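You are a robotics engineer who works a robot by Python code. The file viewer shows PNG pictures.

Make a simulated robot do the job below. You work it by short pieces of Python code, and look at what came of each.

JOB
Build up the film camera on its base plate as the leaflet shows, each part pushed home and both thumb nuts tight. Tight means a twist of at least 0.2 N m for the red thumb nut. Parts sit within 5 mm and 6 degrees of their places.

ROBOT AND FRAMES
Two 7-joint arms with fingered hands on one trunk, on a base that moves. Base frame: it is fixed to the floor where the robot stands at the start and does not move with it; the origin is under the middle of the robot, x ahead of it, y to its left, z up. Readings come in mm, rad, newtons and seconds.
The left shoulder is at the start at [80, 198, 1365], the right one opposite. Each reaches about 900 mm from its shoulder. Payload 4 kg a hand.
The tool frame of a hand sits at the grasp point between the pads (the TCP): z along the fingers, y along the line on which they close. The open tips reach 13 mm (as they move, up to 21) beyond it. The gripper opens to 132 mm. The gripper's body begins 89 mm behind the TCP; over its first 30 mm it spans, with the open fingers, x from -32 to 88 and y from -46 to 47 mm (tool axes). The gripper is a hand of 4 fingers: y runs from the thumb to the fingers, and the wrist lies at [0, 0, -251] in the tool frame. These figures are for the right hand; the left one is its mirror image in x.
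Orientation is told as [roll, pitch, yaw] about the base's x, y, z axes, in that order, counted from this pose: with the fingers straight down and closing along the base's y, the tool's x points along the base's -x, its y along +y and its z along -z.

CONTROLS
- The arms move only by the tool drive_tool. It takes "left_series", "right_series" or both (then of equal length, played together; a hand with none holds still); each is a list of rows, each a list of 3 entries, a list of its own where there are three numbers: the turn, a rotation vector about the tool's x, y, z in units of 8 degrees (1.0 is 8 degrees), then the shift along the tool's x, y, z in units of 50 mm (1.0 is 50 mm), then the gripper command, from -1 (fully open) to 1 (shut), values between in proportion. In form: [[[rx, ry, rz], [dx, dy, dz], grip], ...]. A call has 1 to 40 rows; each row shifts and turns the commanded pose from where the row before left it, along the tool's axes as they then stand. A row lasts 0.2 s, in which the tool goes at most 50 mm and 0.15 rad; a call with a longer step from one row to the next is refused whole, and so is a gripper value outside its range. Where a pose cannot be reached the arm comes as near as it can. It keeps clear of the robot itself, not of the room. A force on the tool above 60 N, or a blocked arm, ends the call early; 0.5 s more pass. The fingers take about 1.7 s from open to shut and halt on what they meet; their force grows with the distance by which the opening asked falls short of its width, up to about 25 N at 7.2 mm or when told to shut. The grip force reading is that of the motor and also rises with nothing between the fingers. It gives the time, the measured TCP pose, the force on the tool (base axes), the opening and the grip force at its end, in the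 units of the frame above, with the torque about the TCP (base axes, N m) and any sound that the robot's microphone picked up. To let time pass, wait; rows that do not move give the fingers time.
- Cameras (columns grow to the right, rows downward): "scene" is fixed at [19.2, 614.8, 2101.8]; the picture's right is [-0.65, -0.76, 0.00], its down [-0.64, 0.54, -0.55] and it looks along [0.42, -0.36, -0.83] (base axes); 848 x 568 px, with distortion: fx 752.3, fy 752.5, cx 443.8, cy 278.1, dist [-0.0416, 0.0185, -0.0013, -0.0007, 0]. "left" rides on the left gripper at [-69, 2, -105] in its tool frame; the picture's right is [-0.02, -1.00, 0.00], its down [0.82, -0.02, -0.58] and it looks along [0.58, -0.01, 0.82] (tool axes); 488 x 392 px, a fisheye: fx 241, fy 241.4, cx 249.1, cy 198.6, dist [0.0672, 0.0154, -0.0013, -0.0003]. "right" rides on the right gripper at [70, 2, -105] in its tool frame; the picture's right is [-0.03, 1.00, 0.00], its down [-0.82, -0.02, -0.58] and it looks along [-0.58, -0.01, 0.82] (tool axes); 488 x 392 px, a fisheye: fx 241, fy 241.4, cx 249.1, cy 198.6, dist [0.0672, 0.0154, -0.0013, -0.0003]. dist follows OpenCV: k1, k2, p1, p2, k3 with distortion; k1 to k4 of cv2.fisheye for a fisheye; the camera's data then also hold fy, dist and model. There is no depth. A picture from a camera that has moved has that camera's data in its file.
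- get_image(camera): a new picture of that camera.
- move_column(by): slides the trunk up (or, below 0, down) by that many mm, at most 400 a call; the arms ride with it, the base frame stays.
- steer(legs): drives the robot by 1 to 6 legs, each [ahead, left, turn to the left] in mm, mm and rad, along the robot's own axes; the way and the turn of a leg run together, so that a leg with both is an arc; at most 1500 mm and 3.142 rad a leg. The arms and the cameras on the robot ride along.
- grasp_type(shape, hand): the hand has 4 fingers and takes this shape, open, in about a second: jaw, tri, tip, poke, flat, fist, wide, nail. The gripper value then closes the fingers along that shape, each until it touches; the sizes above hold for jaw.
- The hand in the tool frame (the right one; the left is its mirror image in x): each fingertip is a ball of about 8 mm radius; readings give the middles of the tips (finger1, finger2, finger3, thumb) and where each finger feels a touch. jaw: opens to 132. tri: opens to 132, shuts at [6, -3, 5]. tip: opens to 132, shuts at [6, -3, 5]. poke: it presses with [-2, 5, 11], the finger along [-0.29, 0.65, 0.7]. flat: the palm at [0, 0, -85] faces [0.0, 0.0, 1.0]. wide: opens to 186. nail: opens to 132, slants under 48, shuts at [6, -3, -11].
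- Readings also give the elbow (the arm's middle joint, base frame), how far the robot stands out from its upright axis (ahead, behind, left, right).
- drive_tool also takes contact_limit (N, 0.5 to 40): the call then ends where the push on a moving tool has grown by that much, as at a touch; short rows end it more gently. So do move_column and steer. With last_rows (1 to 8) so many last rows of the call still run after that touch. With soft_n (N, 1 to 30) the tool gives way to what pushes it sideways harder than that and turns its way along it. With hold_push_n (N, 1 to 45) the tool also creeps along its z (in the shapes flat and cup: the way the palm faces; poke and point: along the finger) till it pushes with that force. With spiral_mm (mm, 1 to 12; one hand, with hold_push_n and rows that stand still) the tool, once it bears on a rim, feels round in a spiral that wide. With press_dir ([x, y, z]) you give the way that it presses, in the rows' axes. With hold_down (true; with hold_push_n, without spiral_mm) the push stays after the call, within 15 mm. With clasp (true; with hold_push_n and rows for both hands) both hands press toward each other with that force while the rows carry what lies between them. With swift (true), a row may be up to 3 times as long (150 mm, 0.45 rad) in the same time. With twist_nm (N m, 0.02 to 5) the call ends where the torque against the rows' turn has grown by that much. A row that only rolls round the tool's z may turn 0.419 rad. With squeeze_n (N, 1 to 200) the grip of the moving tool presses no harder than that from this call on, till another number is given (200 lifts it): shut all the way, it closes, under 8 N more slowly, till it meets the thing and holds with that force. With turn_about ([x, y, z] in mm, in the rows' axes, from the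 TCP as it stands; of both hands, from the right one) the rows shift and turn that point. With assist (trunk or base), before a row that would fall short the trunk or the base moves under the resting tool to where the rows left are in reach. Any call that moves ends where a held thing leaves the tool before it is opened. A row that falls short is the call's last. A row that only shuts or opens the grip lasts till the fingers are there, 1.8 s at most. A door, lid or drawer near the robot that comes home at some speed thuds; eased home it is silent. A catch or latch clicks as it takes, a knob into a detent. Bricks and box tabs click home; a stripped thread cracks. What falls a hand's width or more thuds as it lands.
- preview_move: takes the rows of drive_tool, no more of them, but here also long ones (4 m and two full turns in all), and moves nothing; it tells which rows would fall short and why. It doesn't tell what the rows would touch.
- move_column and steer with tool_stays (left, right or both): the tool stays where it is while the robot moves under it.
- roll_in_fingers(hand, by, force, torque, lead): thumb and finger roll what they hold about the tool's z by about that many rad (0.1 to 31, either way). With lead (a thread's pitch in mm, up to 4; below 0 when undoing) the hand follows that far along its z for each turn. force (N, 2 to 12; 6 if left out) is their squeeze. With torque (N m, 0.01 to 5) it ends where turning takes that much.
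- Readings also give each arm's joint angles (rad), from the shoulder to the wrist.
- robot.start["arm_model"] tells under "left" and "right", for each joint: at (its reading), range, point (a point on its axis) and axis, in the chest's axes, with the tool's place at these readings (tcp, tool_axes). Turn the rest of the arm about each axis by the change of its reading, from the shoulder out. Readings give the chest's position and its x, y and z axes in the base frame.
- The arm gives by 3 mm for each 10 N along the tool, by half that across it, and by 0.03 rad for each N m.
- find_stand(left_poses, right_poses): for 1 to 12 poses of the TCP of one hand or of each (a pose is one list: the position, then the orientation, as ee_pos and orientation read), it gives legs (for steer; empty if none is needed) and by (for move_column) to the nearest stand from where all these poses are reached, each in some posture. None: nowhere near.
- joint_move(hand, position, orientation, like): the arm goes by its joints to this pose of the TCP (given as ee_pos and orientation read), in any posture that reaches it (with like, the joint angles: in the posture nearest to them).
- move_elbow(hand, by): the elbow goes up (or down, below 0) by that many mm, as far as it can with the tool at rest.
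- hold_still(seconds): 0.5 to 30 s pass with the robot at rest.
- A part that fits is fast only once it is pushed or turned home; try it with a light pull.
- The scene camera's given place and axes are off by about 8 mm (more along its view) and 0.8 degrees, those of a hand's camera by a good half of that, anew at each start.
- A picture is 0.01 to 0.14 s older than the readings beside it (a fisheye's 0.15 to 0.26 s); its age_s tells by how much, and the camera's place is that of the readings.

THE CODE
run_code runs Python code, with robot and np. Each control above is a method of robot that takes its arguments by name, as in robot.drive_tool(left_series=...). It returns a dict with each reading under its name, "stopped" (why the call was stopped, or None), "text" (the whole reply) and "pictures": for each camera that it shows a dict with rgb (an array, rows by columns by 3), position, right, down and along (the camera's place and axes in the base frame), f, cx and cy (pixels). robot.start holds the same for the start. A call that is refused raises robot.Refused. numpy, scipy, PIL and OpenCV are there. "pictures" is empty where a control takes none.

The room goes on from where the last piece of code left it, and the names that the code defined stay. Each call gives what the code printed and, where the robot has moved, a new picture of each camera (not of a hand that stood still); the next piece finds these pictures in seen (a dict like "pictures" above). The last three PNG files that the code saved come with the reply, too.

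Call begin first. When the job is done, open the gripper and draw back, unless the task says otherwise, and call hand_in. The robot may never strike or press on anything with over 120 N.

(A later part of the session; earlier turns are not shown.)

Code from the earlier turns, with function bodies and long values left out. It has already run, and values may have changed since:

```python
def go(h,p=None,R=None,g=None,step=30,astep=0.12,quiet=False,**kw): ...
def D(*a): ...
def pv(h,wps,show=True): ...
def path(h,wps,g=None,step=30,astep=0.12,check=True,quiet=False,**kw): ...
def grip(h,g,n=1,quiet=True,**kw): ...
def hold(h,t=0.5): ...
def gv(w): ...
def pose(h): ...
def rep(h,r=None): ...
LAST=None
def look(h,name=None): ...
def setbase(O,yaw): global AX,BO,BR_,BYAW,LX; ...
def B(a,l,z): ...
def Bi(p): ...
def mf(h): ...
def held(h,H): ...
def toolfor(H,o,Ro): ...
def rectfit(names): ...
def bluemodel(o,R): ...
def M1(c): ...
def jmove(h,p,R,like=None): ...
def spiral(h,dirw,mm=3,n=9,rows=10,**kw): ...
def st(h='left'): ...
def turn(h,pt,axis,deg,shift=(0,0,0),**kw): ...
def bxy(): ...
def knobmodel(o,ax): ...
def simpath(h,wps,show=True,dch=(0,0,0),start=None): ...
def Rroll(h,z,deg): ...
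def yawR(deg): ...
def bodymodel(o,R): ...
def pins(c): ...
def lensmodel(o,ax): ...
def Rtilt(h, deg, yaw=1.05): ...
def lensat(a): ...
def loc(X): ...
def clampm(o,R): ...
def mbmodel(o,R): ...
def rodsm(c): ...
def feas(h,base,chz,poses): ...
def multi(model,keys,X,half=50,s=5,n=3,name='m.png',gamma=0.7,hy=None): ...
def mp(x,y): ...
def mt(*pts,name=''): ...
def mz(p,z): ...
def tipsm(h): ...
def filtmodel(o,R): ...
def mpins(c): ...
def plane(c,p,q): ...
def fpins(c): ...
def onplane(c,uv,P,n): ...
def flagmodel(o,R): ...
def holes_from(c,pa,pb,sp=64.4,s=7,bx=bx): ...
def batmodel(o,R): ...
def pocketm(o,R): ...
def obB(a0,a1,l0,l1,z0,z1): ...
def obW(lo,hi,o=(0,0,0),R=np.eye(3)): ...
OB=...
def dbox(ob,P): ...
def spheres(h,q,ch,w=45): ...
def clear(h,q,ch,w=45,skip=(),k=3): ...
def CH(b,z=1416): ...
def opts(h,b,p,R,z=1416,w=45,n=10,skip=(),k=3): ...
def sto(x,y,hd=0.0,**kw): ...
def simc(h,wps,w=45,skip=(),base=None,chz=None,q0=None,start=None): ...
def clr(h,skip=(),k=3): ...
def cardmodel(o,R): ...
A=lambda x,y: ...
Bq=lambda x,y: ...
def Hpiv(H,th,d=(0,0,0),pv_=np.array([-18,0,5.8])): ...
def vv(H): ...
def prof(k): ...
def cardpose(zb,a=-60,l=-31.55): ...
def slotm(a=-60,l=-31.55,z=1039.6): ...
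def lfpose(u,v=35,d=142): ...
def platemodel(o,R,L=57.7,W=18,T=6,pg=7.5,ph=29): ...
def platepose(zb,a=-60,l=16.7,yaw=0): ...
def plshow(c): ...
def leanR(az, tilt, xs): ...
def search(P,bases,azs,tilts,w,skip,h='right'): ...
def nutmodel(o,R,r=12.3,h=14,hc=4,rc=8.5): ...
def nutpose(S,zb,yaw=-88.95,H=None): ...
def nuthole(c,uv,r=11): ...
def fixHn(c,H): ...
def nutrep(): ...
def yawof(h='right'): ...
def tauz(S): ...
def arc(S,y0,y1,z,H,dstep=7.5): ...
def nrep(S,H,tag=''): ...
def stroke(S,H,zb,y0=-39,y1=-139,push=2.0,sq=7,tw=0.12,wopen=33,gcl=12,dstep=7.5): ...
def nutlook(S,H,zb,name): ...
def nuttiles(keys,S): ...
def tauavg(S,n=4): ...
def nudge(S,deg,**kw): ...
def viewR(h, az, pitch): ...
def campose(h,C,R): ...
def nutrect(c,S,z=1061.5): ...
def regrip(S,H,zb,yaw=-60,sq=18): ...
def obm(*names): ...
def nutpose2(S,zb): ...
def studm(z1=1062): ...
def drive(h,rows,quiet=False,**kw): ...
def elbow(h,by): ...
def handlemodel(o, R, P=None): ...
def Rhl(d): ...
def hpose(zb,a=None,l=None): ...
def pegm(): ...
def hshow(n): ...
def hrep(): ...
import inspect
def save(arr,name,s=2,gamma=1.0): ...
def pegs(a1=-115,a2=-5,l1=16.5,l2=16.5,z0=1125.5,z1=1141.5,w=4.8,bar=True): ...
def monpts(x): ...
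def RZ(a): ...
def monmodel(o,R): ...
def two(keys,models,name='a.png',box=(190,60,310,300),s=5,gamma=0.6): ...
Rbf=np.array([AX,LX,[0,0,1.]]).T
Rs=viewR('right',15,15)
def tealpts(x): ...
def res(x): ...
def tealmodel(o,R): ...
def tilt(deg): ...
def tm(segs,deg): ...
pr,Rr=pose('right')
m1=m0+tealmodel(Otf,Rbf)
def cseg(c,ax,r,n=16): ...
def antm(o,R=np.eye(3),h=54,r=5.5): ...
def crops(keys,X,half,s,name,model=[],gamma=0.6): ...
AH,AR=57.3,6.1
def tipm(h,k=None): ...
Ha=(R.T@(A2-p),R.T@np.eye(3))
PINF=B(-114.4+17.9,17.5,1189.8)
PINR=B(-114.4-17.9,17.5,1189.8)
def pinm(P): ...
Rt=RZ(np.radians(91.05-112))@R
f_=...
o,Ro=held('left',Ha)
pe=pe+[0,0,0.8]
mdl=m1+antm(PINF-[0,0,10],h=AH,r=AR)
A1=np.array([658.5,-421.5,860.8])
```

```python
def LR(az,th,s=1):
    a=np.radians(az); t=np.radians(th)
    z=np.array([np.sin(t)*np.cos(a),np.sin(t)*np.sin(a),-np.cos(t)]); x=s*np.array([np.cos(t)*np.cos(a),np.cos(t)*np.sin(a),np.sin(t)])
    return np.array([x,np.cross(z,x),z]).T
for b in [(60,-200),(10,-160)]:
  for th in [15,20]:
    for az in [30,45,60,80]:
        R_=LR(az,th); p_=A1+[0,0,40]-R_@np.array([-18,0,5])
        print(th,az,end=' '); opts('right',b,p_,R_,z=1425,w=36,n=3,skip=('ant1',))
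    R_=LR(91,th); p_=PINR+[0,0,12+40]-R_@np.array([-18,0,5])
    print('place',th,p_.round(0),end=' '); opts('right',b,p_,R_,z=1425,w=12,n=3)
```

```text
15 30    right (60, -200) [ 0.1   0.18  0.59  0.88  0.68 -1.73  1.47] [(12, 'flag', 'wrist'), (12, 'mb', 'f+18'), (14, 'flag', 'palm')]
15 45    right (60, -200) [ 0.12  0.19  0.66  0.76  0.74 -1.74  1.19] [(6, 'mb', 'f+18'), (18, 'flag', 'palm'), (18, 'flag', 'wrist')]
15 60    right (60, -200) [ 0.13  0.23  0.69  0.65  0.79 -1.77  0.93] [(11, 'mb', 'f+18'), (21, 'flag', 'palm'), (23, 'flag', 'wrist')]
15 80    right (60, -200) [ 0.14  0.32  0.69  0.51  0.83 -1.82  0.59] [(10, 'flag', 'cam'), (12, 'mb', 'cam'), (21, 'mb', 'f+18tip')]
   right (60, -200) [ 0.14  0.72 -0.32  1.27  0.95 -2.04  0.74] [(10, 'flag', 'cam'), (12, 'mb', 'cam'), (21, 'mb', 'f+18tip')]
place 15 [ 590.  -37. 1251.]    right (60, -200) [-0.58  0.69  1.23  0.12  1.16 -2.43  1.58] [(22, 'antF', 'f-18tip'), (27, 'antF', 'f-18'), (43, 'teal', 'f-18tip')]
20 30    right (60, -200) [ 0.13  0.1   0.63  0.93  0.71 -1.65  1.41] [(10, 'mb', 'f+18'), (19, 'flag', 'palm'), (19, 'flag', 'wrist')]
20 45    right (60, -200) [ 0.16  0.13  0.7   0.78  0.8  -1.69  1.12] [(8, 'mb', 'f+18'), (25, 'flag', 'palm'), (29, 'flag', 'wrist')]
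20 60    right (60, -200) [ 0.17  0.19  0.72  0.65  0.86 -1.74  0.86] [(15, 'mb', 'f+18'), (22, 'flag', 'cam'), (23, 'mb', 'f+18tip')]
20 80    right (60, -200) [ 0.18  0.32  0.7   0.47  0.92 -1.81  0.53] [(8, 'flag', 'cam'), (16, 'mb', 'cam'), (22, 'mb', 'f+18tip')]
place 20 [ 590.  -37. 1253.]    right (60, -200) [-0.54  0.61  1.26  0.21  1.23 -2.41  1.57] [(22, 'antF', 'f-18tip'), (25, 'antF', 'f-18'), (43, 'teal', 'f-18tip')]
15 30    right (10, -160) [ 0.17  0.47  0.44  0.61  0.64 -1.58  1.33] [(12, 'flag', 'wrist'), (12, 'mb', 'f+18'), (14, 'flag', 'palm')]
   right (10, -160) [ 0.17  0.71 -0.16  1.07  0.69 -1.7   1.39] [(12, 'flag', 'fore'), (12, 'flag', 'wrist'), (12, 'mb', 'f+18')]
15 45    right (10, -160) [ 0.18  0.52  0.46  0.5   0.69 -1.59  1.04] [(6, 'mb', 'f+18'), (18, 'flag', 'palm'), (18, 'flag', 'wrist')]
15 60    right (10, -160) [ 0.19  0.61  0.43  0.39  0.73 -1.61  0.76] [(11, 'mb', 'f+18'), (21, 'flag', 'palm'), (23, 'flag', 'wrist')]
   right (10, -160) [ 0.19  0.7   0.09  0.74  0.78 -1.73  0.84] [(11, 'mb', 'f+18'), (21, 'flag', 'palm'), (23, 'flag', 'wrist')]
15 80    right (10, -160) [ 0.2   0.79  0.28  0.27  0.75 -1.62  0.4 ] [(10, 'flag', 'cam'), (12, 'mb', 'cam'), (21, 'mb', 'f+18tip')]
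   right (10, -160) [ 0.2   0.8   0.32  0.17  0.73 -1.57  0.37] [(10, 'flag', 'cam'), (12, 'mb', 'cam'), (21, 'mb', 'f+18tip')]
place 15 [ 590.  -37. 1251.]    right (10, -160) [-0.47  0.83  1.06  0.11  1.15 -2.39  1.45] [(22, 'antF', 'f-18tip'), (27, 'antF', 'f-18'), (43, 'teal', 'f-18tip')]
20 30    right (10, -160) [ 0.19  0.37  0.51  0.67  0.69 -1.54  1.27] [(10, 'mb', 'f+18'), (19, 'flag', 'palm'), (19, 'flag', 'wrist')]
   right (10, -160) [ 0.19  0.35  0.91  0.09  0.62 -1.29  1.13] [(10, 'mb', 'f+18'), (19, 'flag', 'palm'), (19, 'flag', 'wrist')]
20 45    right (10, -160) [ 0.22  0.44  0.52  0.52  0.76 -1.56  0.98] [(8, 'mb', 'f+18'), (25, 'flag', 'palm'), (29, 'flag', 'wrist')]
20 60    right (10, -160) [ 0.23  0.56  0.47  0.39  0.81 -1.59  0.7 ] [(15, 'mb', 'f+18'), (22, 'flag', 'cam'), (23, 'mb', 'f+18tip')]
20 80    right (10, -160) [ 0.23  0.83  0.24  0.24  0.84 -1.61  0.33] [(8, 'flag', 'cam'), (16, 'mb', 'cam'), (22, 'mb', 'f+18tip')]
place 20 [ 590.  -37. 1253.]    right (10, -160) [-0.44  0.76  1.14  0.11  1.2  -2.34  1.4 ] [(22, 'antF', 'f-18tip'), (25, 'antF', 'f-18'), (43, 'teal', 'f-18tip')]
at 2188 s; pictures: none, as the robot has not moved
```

```python
b=(60,-200)
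for s_,th,az in [(1,25,65),(1,25,72),(1,30,70),(1,30,78),(1,30,88),(1,35,80),(-1,15,60),(-1,15,80),(-1,10,75)]:
    R_=LR(az,th,s_); p_=A1+[0,0,40]-R_@np.array([-18,0,5])
    print(s_,th,az,end=' '); opts('right',b,p_,R_,z=1425,w=36,n=2,skip=('ant1',))
for th in (25,30):
    R_=LR(91,th); p_=PINR+[0,0,12+40]-R_@np.array([-18,0,5])
    print('place',th,p_.round(0),end=' '); opts('right',b,p_,R_,z=1425,w=12,n=3)
    p_=PINR+[0,0,-10+40]-R_@np.array([-18,0,5])
    print('home',th,p_.round(0),end=' '); opts('right',b,p_,R_,z=1425,w=12,n=3)
```

```text
1 25 65    right (60, -200) [ 0.22  0.2   0.74  0.59  0.96 -1.73  0.71] [(18, 'flag', 'cam'), (20, 'mb', 'f+18'), (22, 'mb', 'f+18tip')]
1 25 72    right (60, -200) [ 0.22  0.26  0.73  0.51  0.98 -1.76  0.6 ] [(14, 'flag', 'cam'), (22, 'mb', 'f+18tip'), (23, 'mb', 'f+18')]
1 30 70    right (60, -200) [ 0.26  0.24  0.73  0.5   1.06 -1.74  0.56] [(20, 'flag', 'cam'), (23, 'mb', 'f+18tip'), (25, 'mb', 'f+18')]
1 30 78    right (60, -200) [ 0.26  0.33  0.69  0.41  1.08 -1.78  0.44] [(18, 'flag', 'cam'), (24, 'mb', 'f+18tip'), (28, 'rods', 'f+18tip')]
1 30 88    right (60, -200) [ 0.26  0.47  0.59  0.31  1.09 -1.83  0.29] [(16, 'flag', 'cam'), (27, 'mb', 'f+18tip'), (28, 'rods', 'f+18tip')]
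   right (60, -200) [ 0.26  0.55  0.23  0.72  1.16 -1.99  0.43] [(16, 'flag', 'cam'), (27, 'mb', 'f+18tip'), (28, 'rods', 'f+18tip')]
1 35 80    right (60, -200) [ 0.3   0.4   0.64  0.34  1.16 -1.79  0.34] [(26, 'mb', 'f+18tip'), (27, 'flag', 'cam'), (29, 'rods', 'f+18tip')]
-1 15 60    right (60, -200) [ 0.2   0.23  0.54  0.84  0.84 -1.85 -2.23] [(23, 'cup2', 'f+18'), (23, 'table', 'f+18tip'), (28, 'cup2', 'f+18tip')]
   right (60, -200) [ 0.2   0.61 -0.32  1.41  0.9  -1.98 -2.14] [(23, 'cup2', 'f+18'), (23, 'table', 'f+18tip'), (28, 'cup2', 'f+18tip')]
-1 15 80    right (60, -200) [ 0.21  0.4   0.39  0.78  0.88 -1.93 -2.55] [(23, 'table', 'f+18tip'), (33, 'table', 'f-18tip'), (34, 'cup2', 'f+18')]
-1 10 75    right (60, -200) [ 0.16  0.35  0.45  0.79  0.8  -1.92 -2.42] [(27, 'table', 'f+18tip'), (33, 'table', 'f-18tip'), (36, 'cup2', 'f+18tip')]
place 25 [ 590.  -39. 1254.]    right (60, -200) [-0.51  0.53  1.32  0.24  1.27 -2.35  1.53] [(22, 'antF', 'f-18tip'), (24, 'antF', 'f-18'), (43, 'teal', 'f-18tip')]
home 25 [ 590.  -39. 1232.]    right (60, -200) [-0.51  0.48  1.31  0.28  1.24 -2.31  1.49] [(17, 'antF', 'f-18'), (21, 'teal', 'f-18tip'), (22, 'antF', 'f-18tip')]
place 30 [ 590.  -40. 1255.]    right (60, -200) [-0.47  0.45  1.31  0.37  1.35 -2.34  1.53] [(22, 'antF', 'f-18tip'), (23, 'antF', 'f-18'), (43, 'teal', 'f-18tip')]
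home 30 [ 590.  -40. 1233.]    right (60, -200) [-0.47  0.4   1.34  0.33  1.29 -2.26  1.44] [(16, 'antF', 'f-18'), (21, 'teal', 'f-18tip'), (22, 'antF', 'f-18tip')]
   right (60, -200) [-0.47  0.57  0.71  1.04  1.66 -2.7   1.9 ] [(16, 'antF', 'f-18'), (21, 'teal', 'f-18tip'), (22, 'antF', 'f-18tip')]
at 2188 s; pictures: none, as the robot has not moved
```

```python
wl=[(np.array([580,120,1235.]),D(0,0,95)),(np.array([510,310,1130.]),D(0,0,105))]
print('L');simc('left',wl,w=44)
Rp=LR(35,35,-1)
wr=[(np.array([465,-260,1210.]),Rs),(np.array([545,-350,1200.]),Rp)]
print('R');simc('right',wr,w=70)
Rk=LR(75,10,-1); pk=A1+[0,0,40]-Rk@np.array([-18,0,5]); print(pk)
db=np.array([67,-143,0.])
wr2=[(np.array([640,-490,1100.]),LR(65,15,-1)),(pk+[-5,-25,90],Rk),(pk+[0,0,30],Rk),(pk,Rk)]
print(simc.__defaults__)
q_=simc('right',wr,w=70); print(q_)
```

```text
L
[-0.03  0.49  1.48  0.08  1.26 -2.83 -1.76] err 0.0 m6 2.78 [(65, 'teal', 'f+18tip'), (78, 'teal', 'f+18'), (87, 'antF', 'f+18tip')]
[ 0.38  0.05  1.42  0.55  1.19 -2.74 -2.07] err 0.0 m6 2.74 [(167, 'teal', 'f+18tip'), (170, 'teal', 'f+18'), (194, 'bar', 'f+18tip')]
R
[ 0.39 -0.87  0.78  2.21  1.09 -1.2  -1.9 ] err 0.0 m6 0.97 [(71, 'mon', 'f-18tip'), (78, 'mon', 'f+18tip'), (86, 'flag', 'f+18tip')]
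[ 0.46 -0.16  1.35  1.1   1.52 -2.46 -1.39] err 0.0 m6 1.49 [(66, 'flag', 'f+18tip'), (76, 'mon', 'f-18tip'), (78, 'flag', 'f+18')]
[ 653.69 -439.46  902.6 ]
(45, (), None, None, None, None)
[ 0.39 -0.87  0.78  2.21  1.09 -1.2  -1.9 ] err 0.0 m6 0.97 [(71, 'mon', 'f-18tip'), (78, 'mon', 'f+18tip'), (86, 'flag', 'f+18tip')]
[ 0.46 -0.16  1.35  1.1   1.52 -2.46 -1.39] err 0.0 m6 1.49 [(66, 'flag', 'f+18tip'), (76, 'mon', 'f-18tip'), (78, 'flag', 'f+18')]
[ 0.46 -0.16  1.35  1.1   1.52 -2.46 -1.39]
at 2188 s; pictures: none, as the robot has not moved
```

```python
path('left',wl)
path('right',wr,g=gv(70))
pr,Rr=pose('right'); pl,Rl=pose('left')
qr=np.array(LAST['right_joint angles']); print(qr, LAST['right_elbow'])
for t in (0.5,1.0):
    b=np.array([-7,-57])+t*db[:2]
    print('t',t); simc('right',[(pr+t*db+[0,0,0.1],Rr)],w=70,base=tuple(b),chz=1428,q0=qr,start=(pr+t*db,Rr))
simc('right',wr2,w=50,skip=('ant1',),base=(60,-200),chz=1428,q0=qr,start=(pr+db,Rr))
```

```text
left t 2191.3 p [ 510.1  310.  1131.2] z [-0.001, -0.001, -1.0] x [0.26, -0.966, 0.001] F [-0.4 -0.2 -1.1] T [-0.02  0.01 -0.01] open 43.7 gf 0.1 stop None
right t 2193.0 p [ 482.8 -191.5 1209.5] z [0.931, 0.253, -0.262] x [-0.253, -0.066, -0.965] F [-0.2 -0.3 -0.5] T [-0.02  0.   -0.05] open 58.1 gf 8.4 stop stopped in row 4 (right hand): the arm was blocked (arm near the robot's body); the commanded pose is now the measured one
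Traceback (most recent call last):
  File "code348", line 2, in <module>
    path('right',wr,g=gv(70))
    ~~~~^^^^^^^^^^^^^^^^^^^^^
  File "code7", line 19, in path
    return drive(h,wprows(h,wps,g,step,astep),quiet=quiet,**kw)
  File "code280", line 4, in drive
    if r['stopped'] and 'as much as was asked' not in r['stopped'] and 'amount asked' not in r['stopped']: raise RuntimeError(r['stopped'])
                                                                                                           ^^^^^^^^^^^^^^^^^^^^^^^^^^^^^^^^
RuntimeError: stopped in row 4 (right hand): the arm was blocked (arm near the robot's body); the commanded pose is now the measured one
at 2193 s; pictures: scene, right, left
```

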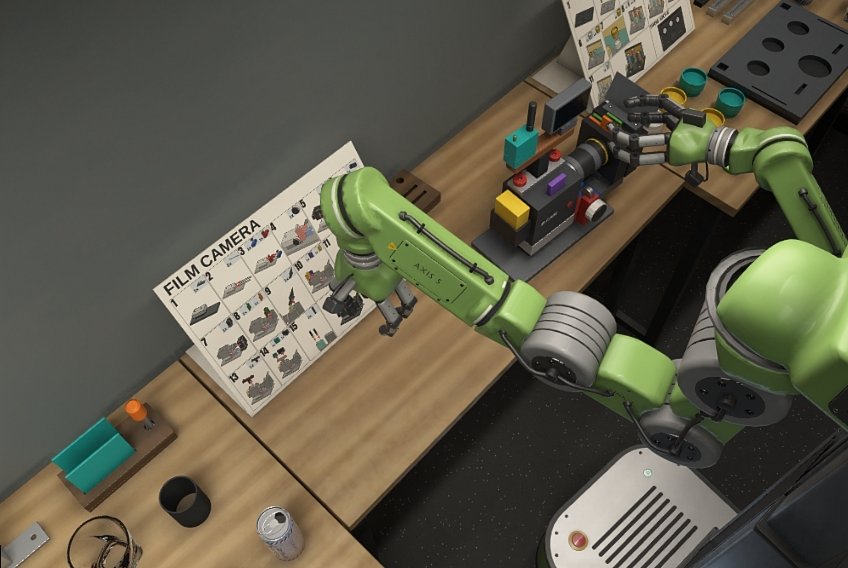

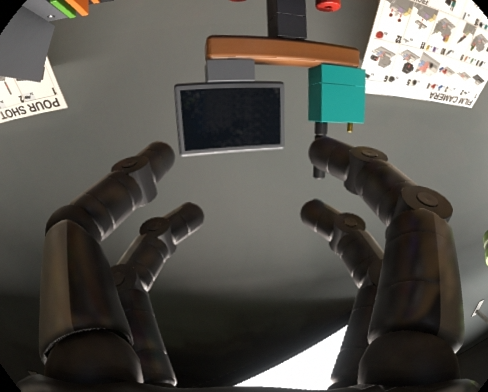

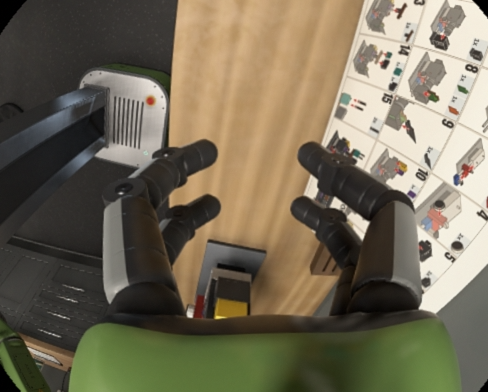

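```python
print(LAST['right_joint angles'],LAST['right_elbow'],LAST['chest position'])
pr,Rr=pose('right')
wr=[(np.array([505,-215,1200.]),LR(15,55,-1)),(np.array([525,-290,1195.]),LR(25,40,-1)),(np.array([545,-350,1200.]),Rp)]
simc('right',wr,w=60); pv('right',wr)
```

```text
[0.005, -0.824, 0.775, 2.241, 0.623, -1.077, -1.557] [-22.7, -257.3, 1124.9] [-4.9, -56.9, 1410.6]
[ 0.06 -0.69  1.15  1.94  0.8  -1.75 -1.25] err 0.0 m6 1.43 [(49, 'mon', 'f-18tip'), (65, 'mon', 'f-18'), (69, 'mon', 'f+18tip')]
[ 0.33 -0.46  1.42  1.41  1.29 -2.26 -1.28] err 0.0 m6 2.02 [(52, 'mon', 'f-18tip'), (59, 'flag', 'f+18tip'), (65, 'mon', 'f-18')]
[ 0.46 -0.17  1.46  1.01  1.52 -2.46 -1.39] err 0.0 m6 2.36 [(62, 'flag', 'f+18tip'), (63, 'mon', 'f-18tip'), (72, 'mon', 'f-18')]
preview 8 ['every row is in reach']
at 2193 s; pictures: scene, right
```

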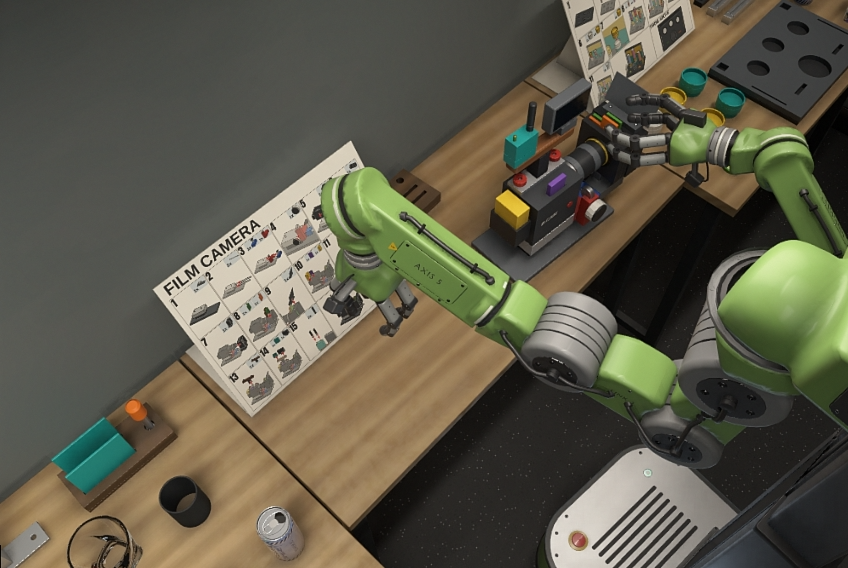

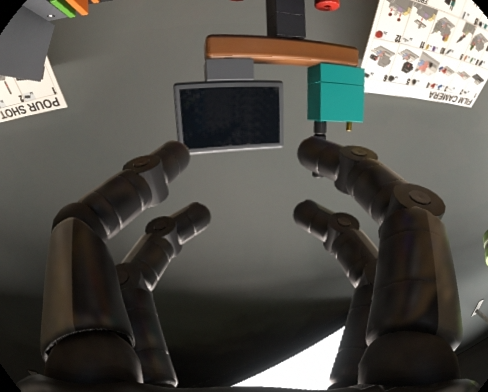

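```python
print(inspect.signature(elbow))
r=robot.move_elbow(hand='right',by=40)
print(r['stopped'],r['right_joint angles'],r['right_elbow'],r['right_ee_pos'])
print(r['text'][:300])
```

```text
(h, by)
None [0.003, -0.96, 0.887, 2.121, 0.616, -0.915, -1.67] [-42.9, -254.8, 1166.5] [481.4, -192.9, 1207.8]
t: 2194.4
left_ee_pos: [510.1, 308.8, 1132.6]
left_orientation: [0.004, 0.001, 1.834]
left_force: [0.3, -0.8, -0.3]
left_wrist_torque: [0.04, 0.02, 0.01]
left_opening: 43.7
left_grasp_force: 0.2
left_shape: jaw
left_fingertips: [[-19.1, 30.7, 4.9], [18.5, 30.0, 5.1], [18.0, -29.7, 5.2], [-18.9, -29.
at 2194 s; pictures: scene, right
```

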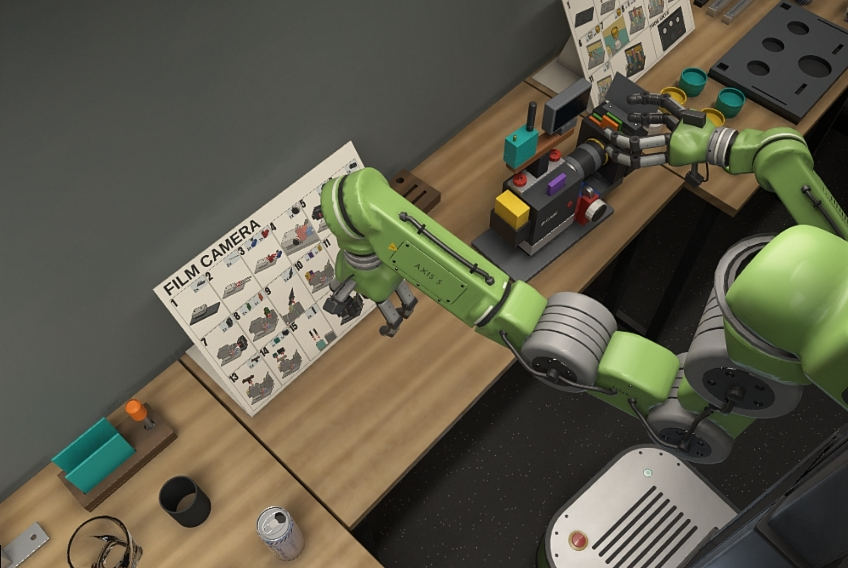

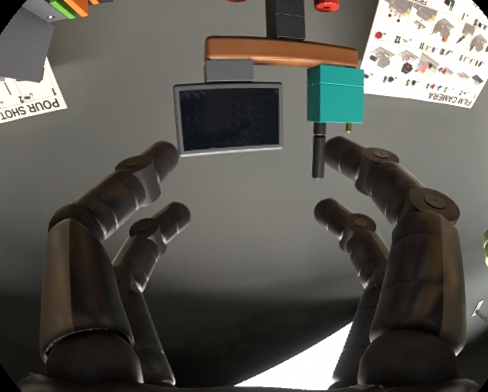

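```python
elbow('right',-90)
r=hold(0.5) if 'hold' in globals() else None
print(LAST['right_joint angles'],LAST['right_elbow'],LAST['chest position'],pose('right')[0])
simc('right',wr,w=60); pv('right',wr)
```

```text
>> right hand out of reach, approached as far as the arm can: row 1
right [0.005, -0.895, 0.866, 2.194, 0.621, -1.045, -1.578] [-29.5, -254.9, 1137.8] None
[0.005, -0.824, 0.775, 2.241, 0.623, -1.077, -1.557] [-22.7, -257.3, 1124.9] [-4.9, -56.9, 1410.6] [ 481.5 -192.3 1211.6]
[ 0.05 -0.77  1.24  1.88  0.78 -1.7  -1.28] err 0.0 m6 1.39 [(49, 'mon', 'f-18tip'), (65, 'mon', 'f-18'), (69, 'mon', 'f+18tip')]
[ 0.32 -0.52  1.52  1.33  1.24 -2.2  -1.33] err 0.0 m6 1.97 [(52, 'mon', 'f-18tip'), (59, 'flag', 'f+18tip'), (65, 'mon', 'f-18')]
[ 0.46 -0.2   1.54  0.93  1.47 -2.41 -1.45] err 0.0 m6 2.31 [(62, 'flag', 'f+18tip'), (63, 'mon', 'f-18tip'), (72, 'mon', 'f-18')]
preview 8 ['every row is in reach']
at 2196 s; pictures: scene
```

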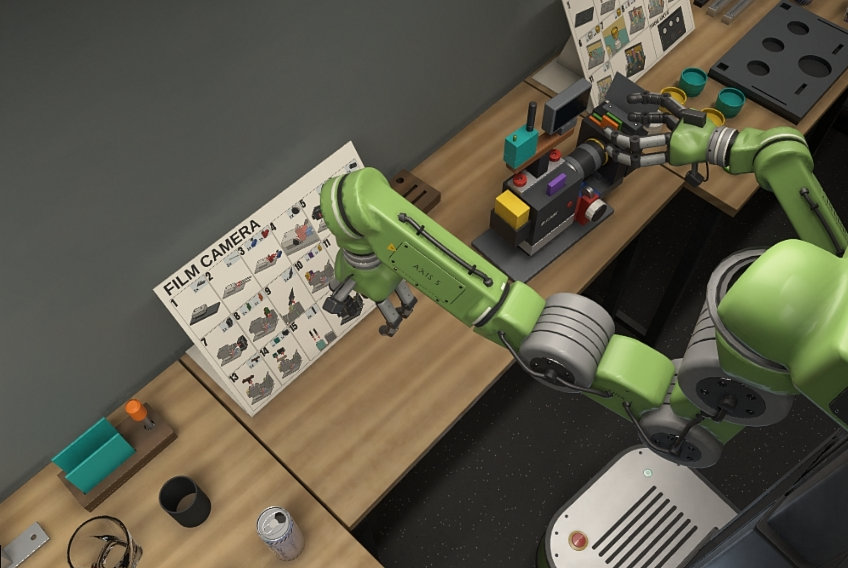

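```python
Rp=LR(35,25,-1)
wr=[(np.array([500,-195,1170.]),LR(15,45,-1)),(np.array([505,-222,1140.]),LR(15,25,-1)),(np.array([510,-330,1165.]),LR(25,25,-1)),(np.array([555,-350,1200.]),Rp)]
simc('right',wr,w=70)
ok=pv('right',wr)
path('right',wr[:2],step=15,astep=0.08)
print(LAST['right_joint angles']); clr('right')
```

```text
[-0.06 -0.75  1.34  1.73  0.74 -1.87 -1.13] err 0.0 m6 1.27 [(47, 'mon', 'f-18tip'), (57, 'mon', 'f-18'), (72, 'mon', 'f+18tip')]
[-0.02 -0.58  1.57  1.25  0.93 -2.28 -0.94] err 0.0 m6 2.09 [(46, 'mon', 'f-18tip'), (55, 'mon', 'f-18'), (57, 'flag', 'f+18')]
[ 0.33 -0.42  1.63  1.04  1.27 -2.45 -1.24] err 0.0 m6 2.33 [(25, 'flag', 'f+18tip'), (38, 'flag', 'f+18'), (39, 'flag', 'f-18tip')]
[ 0.37 -0.05  1.57  0.71  1.4  -2.54 -1.34] err 0.0 m6 2.50 [(51, 'flag', 'f+18tip'), (65, 'flag', 'f-18tip'), (68, 'flag', 'f+18')]
preview 12 ['every row is in reach']
right t 2199.0 p [ 504.7 -221.7 1138.1] z [0.406, 0.113, -0.907] x [-0.876, -0.236, -0.421] F [-0.2 -0.4 -0.1] T [-0.01 -0.02 -0.02] open 69.6 gf 0.1 stop None
[-0.014, -0.576, 1.525, 1.286, 0.939, -2.276, -0.946]
right [-0.01 -0.58  1.52  1.29  0.94 -2.28 -0.95] [(49, 'mon', 'f-18tip'), (56, 'mon', 'f-18'), (57, 'flag', 'f+18')]
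at 2199 s; pictures: scene, right
```

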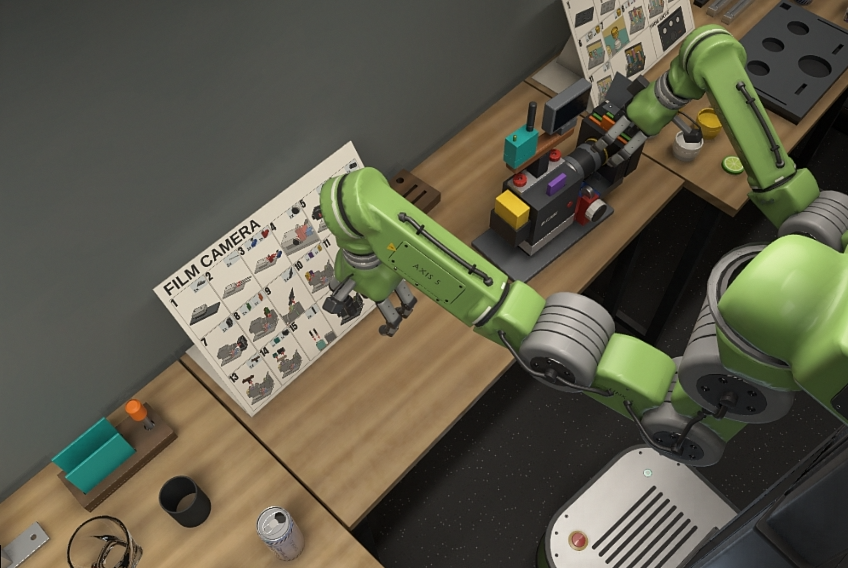

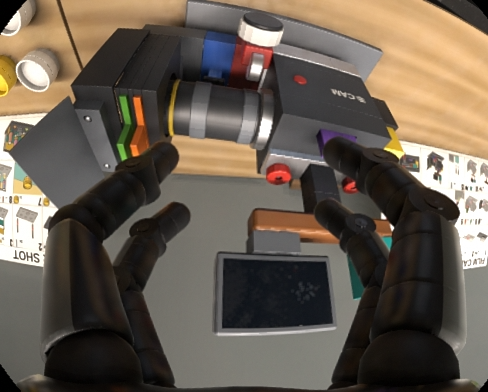

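```python
Rp=LR(40,15,-1)
wr=[(np.array([515,-262,1180.]),LR(20,14,-1)),(np.array([560,-350,1200.]),Rp)]
q_=simc('right',wr,w=70)
ok=pv('right',wr)
pr=wr[-1][0]; Rr=Rp
for t in (0.5,1.0):
    b=np.array([-7,-57])+t*db[:2]
    print('t',t); simc('right',[(pr+t*db+[0,0,0.1],Rr)],w=70,base=tuple(b),chz=1420,q0=q_,start=(pr+t*db,Rr))
simc('right',wr2,w=50,skip=('ant1',),base=(60,-200),chz=1420,q0=q_,start=(pr+db,Rr))
```

```text
[ 0.07 -0.26  1.63  0.9   1.34 -2.79 -0.7 ] err 0.0 m6 2.48 [(48, 'flag', 'f+18tip'), (55, 'flag', 'f+18'), (55, 'mon', 'f-18tip')]
[ 0.3   0.14  1.45  0.62  1.52 -2.83 -1.17] err 0.0 m6 2.83 [(48, 'mon', 'f-18tip'), (52, 'mon', 'f-18'), (56, 'flag', 'f+18tip')]
preview 5 ['every row is in reach']
t 0.5
[ 0.3   0.15  1.42  0.64  1.51 -2.82 -1.18] err 0.0 m6 2.82 [(74, 'flag', 'f+18tip'), (79, 'flag', 'f-18tip'), (89, 'flag', 'f+18')]
t 1.0
[ 0.3   0.15  1.42  0.64  1.51 -2.82 -1.18] err 0.0 m6 2.82 [(108, 'flag', 'f-18tip'), (118, 'flag', 'f+18tip'), (120, 'flag', 'f-18')]
[ 0.31  0.27  0.9   0.91  1.48 -2.74 -1.69] err 0.0 m6 2.74 [(79, 'flag', 'f-18'), (81, 'flag', 'f-18tip'), (108, 'flag', 'f+18')]
[ 0.21  0.4   0.4   1.1   1.11 -2.42 -2.11] err 0.0 m6 2.42 [(58, 'flag', 'f-18'), (67, 'flag', 'palm'), (69, 'flag', 'f-18tip')]
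[ 0.16  0.44  0.23  1.08  0.93 -2.16 -2.26] err 0.0 m6 2.16 [(42, 'flag', 'fore'), (43, 'flag', 'palm'), (45, 'cup2', 'f+18tip')]
[ 0.16  0.47  0.16  1.04  0.85 -2.03 -2.35] err 0.0 m6 2.03 [(27, 'table', 'f+18tip'), (33, 'table', 'f-18tip'), (37, 'flag', 'fore')]
at 2199 s; pictures: scene
```

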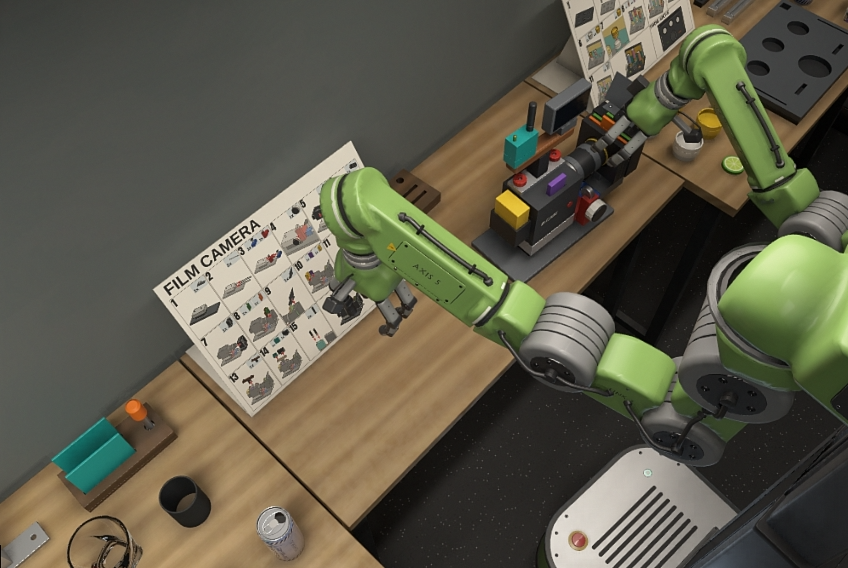

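```python
path('right',wr,step=15,astep=0.08)
clr('right'); clr('left')
sto(60,-200)
clr('right'); clr('left')
look('right','B0')
```

```text
right t 2201.7 p [ 559.8 -350.6 1199.7] z [0.197, 0.165, -0.966] x [-0.74, -0.621, -0.258] F [-0.2  0.   0. ] T [-0.04  0.02  0.01] open 69.6 gf 0.0 stop None
right [ 0.3   0.12  1.5   0.57  1.44 -2.75 -1.25] [(71, 'flag', 'f+18tip'), (79, 'mon', 'f-18tip'), (80, 'flag', 'f-18tip')]
left [ 0.37  0.05  1.48  0.5   1.21 -2.76 -2.05] [(222, 'leaf', 'f+18'), (223, 'leaf', 'f+18tip'), (227, 'leaf', 'f-18')]
base [57.7, -199.6, -0.002] chest [64.2, -199.5, 1419.0] stop None
left t 2203.7 p [ 578.9  167.  1132. ] z [-0.003, 0.001, -1.0] x [0.26, -0.966, -0.002] F [-0.3 -0.6 -0.8] T [ 0.05 -0.01  0.  ] open 43.7 gf 0.1 stop None
right t 2203.7 p [ 628.6 -492.5 1199. ] z [0.197, 0.167, -0.966] x [-0.741, -0.619, -0.258] F [-1.3 -0.3  0. ] T [ 0.01 -0.06  0.01] open 69.6 gf 0.0 stop None
right [ 0.3   0.12  1.5   0.57  1.44 -2.75 -1.25] [(107, 'flag', 'f-18tip'), (117, 'flag', 'f+18tip'), (118, 'flag', 'f-18')]
left [ 0.37  0.05  1.48  0.5   1.21 -2.76 -2.05] [(173, 'teal', 'f+18'), (175, 'teal', 'palm'), (179, 'leaf', 'f+18')]
at 2204 s; pictures: scene, right, left
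```

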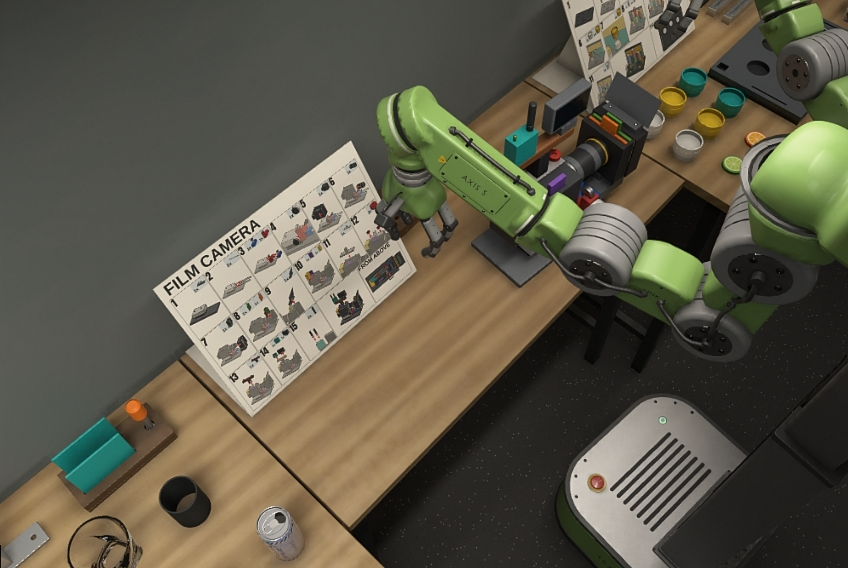

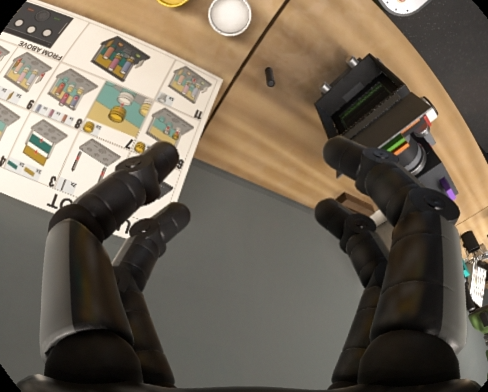

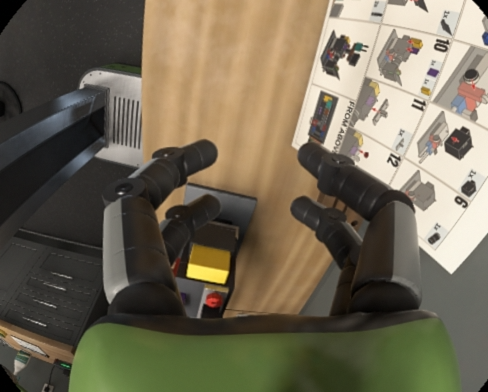

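```python
wv=[(np.array([650,-480,1060.]),LR(30,15,-1)),(np.array([645,-470,1000.]),LR(40,15,-1)),(pk+[-5,-25,90],Rk)]
simc('right',wv,w=60,skip=('ant1',))
path('right',wv[:2],g=gv(60),step=20); look('right','B1')
go('right',*wv[2]); look('right','B2'); clr('right')
crops(['B0','B1','B2'],A1+[0,0,27],(22,36),13,'a.png',antm(A1,h=AH,r=AR))
```

```text
[ 0.25  0.08  0.99  0.96  1.04 -2.32 -1.43] err 0.0 m6 2.32 [(47, 'flag', 'f-18'), (60, 'flag', 'f-18tip'), (64, 'flag', 'f+18')]
[ 0.25  0.09  0.82  1.    0.98 -2.18 -1.7 ] err 0.0 m6 2.18 [(41, 'flag', 'f-18'), (57, 'flag', 'f-18tip'), (57, 'mb', 'f-18')]
[ 0.22  0.28  0.69  0.88  1.04 -2.32 -2.2 ] err 0.0 m6 2.21 [(43, 'flag', 'f-18'), (59, 'mb', 'f-18'), (67, 'flag', 'palm')]
right t 2206.9 p [ 644.2 -468.7  999.8] z [0.198, 0.164, -0.966] x [-0.741, -0.621, -0.257] F [0.5 0.3 0.3] T [-0.01  0.04  0.03] open 59.7 gf 0.1 stop None
right t 2209.2 p [ 648.7 -464.2  993.1] z [0.045, 0.169, -0.985] x [-0.254, -0.951, -0.175] F [-0.2  0.1  0.1] T [0.04 0.05 0.  ] open 59.7 gf 0.0 stop None
right [ 0.22  0.24  0.8   0.78  1.01 -2.27 -2.24] [(58, 'flag', 'f-18'), (68, 'flag', 'palm'), (73, 'mb', 'f-18')]
B0 origin 248 40
B1 origin 257 95
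B2 origin 230 111
at 2210 s; pictures: scene, right, a.png
```

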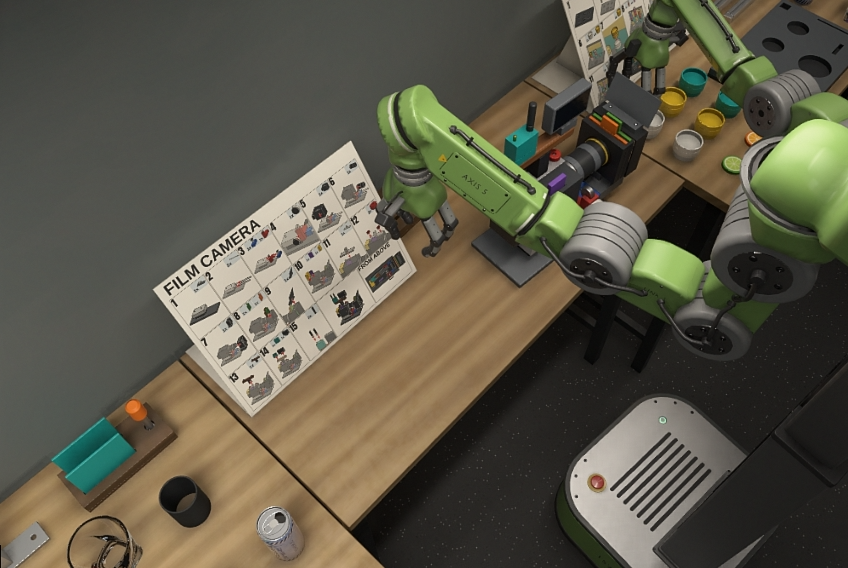

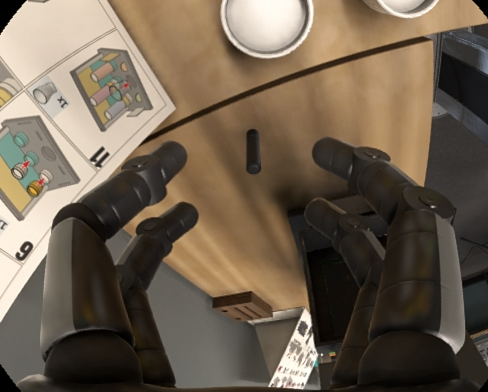

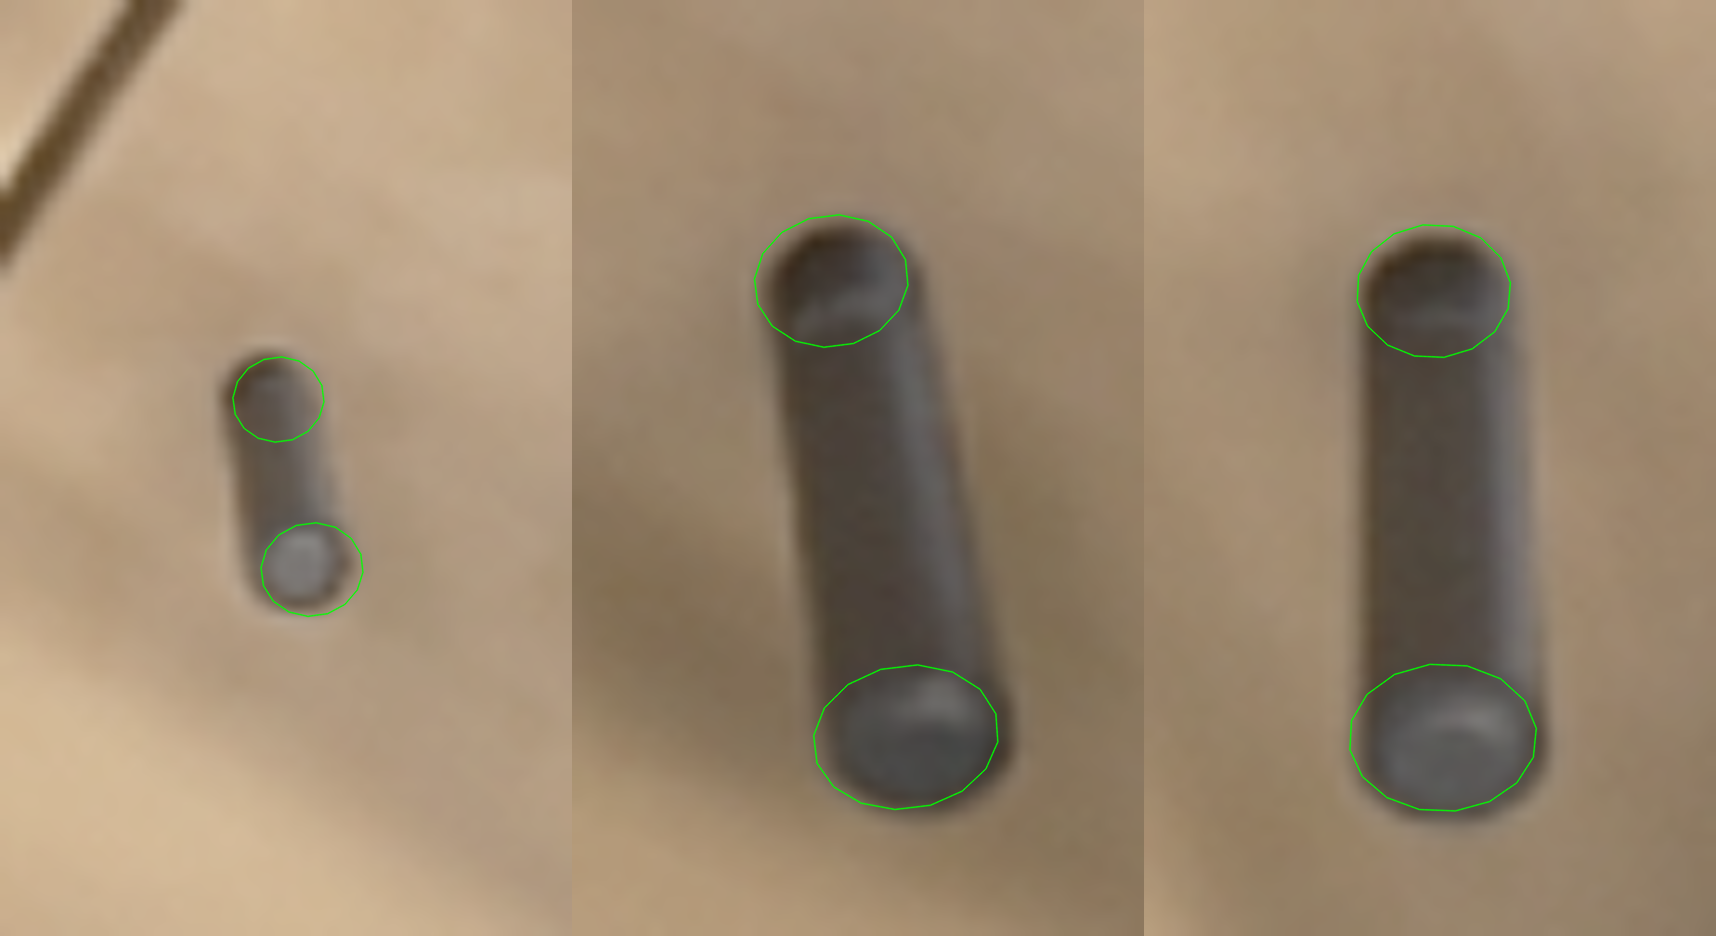

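```python
A1=np.array([658.1,-420.6,860.8])
pk=A1+[0,0,40.3]-Rk@np.array([-18,0,5])
simc('right',[(pk+[0,0,35],Rk),(pk,Rk)],w=36,skip=('ant1',))
go('right',pk+[0,0,35],Rk,g=gv(36),step=10,contact_limit=4); look('right','B3')
go('right',pk,Rk,step=5,contact_limit=2.5); look('right','B4'); clr('right',skip=('ant1',))
print(LAST['right_fingertips']); p,R=pose('right'); print(R.T@(A1+[0,0,40.3]-p))
crops(['B3','B4'],A1+[0,0,35],(60,70),7,'a.png',antm(A1,h=AH,r=AR)+cseg(A1+[0,0,40.3],[0,0,1],AR))
```

```text
[ 0.17  0.28  0.64  0.79  0.88 -2.07 -2.33] err 0.0 m6 2.07 [(42, 'flag', 'palm'), (44, 'flag', 'wrist'), (45, 'cup2', 'f+18tip')]
[ 0.17  0.31  0.53  0.76  0.81 -1.94 -2.41] err 0.0 m6 1.94 [(27, 'table', 'f+18tip'), (33, 'table', 'f-18tip'), (36, 'cup2', 'f+18tip')]
right t 2213.4 p [ 653.5 -438.8  938.1] z [0.045, 0.167, -0.985] x [-0.254, -0.952, -0.173] F [-0.8  0.3  0.5] T [ 0.01 -0.02 -0.03] open 35.9 gf 0.1 stop None
right t 2216.0 p [ 653.3 -438.7  902.8] z [0.045, 0.168, -0.985] x [-0.254, -0.951, -0.174] F [ 0.3 -1.  -0.2] T [0.   0.02 0.01] open 35.9 gf 0.1 stop None
right [ 0.17  0.3   0.55  0.76  0.8  -1.94 -2.42] [(26, 'table', 'f+18tip'), (33, 'cup2', 'f+18tip'), (33, 'table', 'f-18tip')]
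[[17.9, 26.0, 4.6], [-17.4, 26.1, 5.0], [-17.8, -25.7, 4.9], [17.6, -25.8, 4.3]]
[-18.32  -0.01   5.04]
B3 origin 191 99
B4 origin 190 137
at 2217 s; pictures: scene, right, a.png
```

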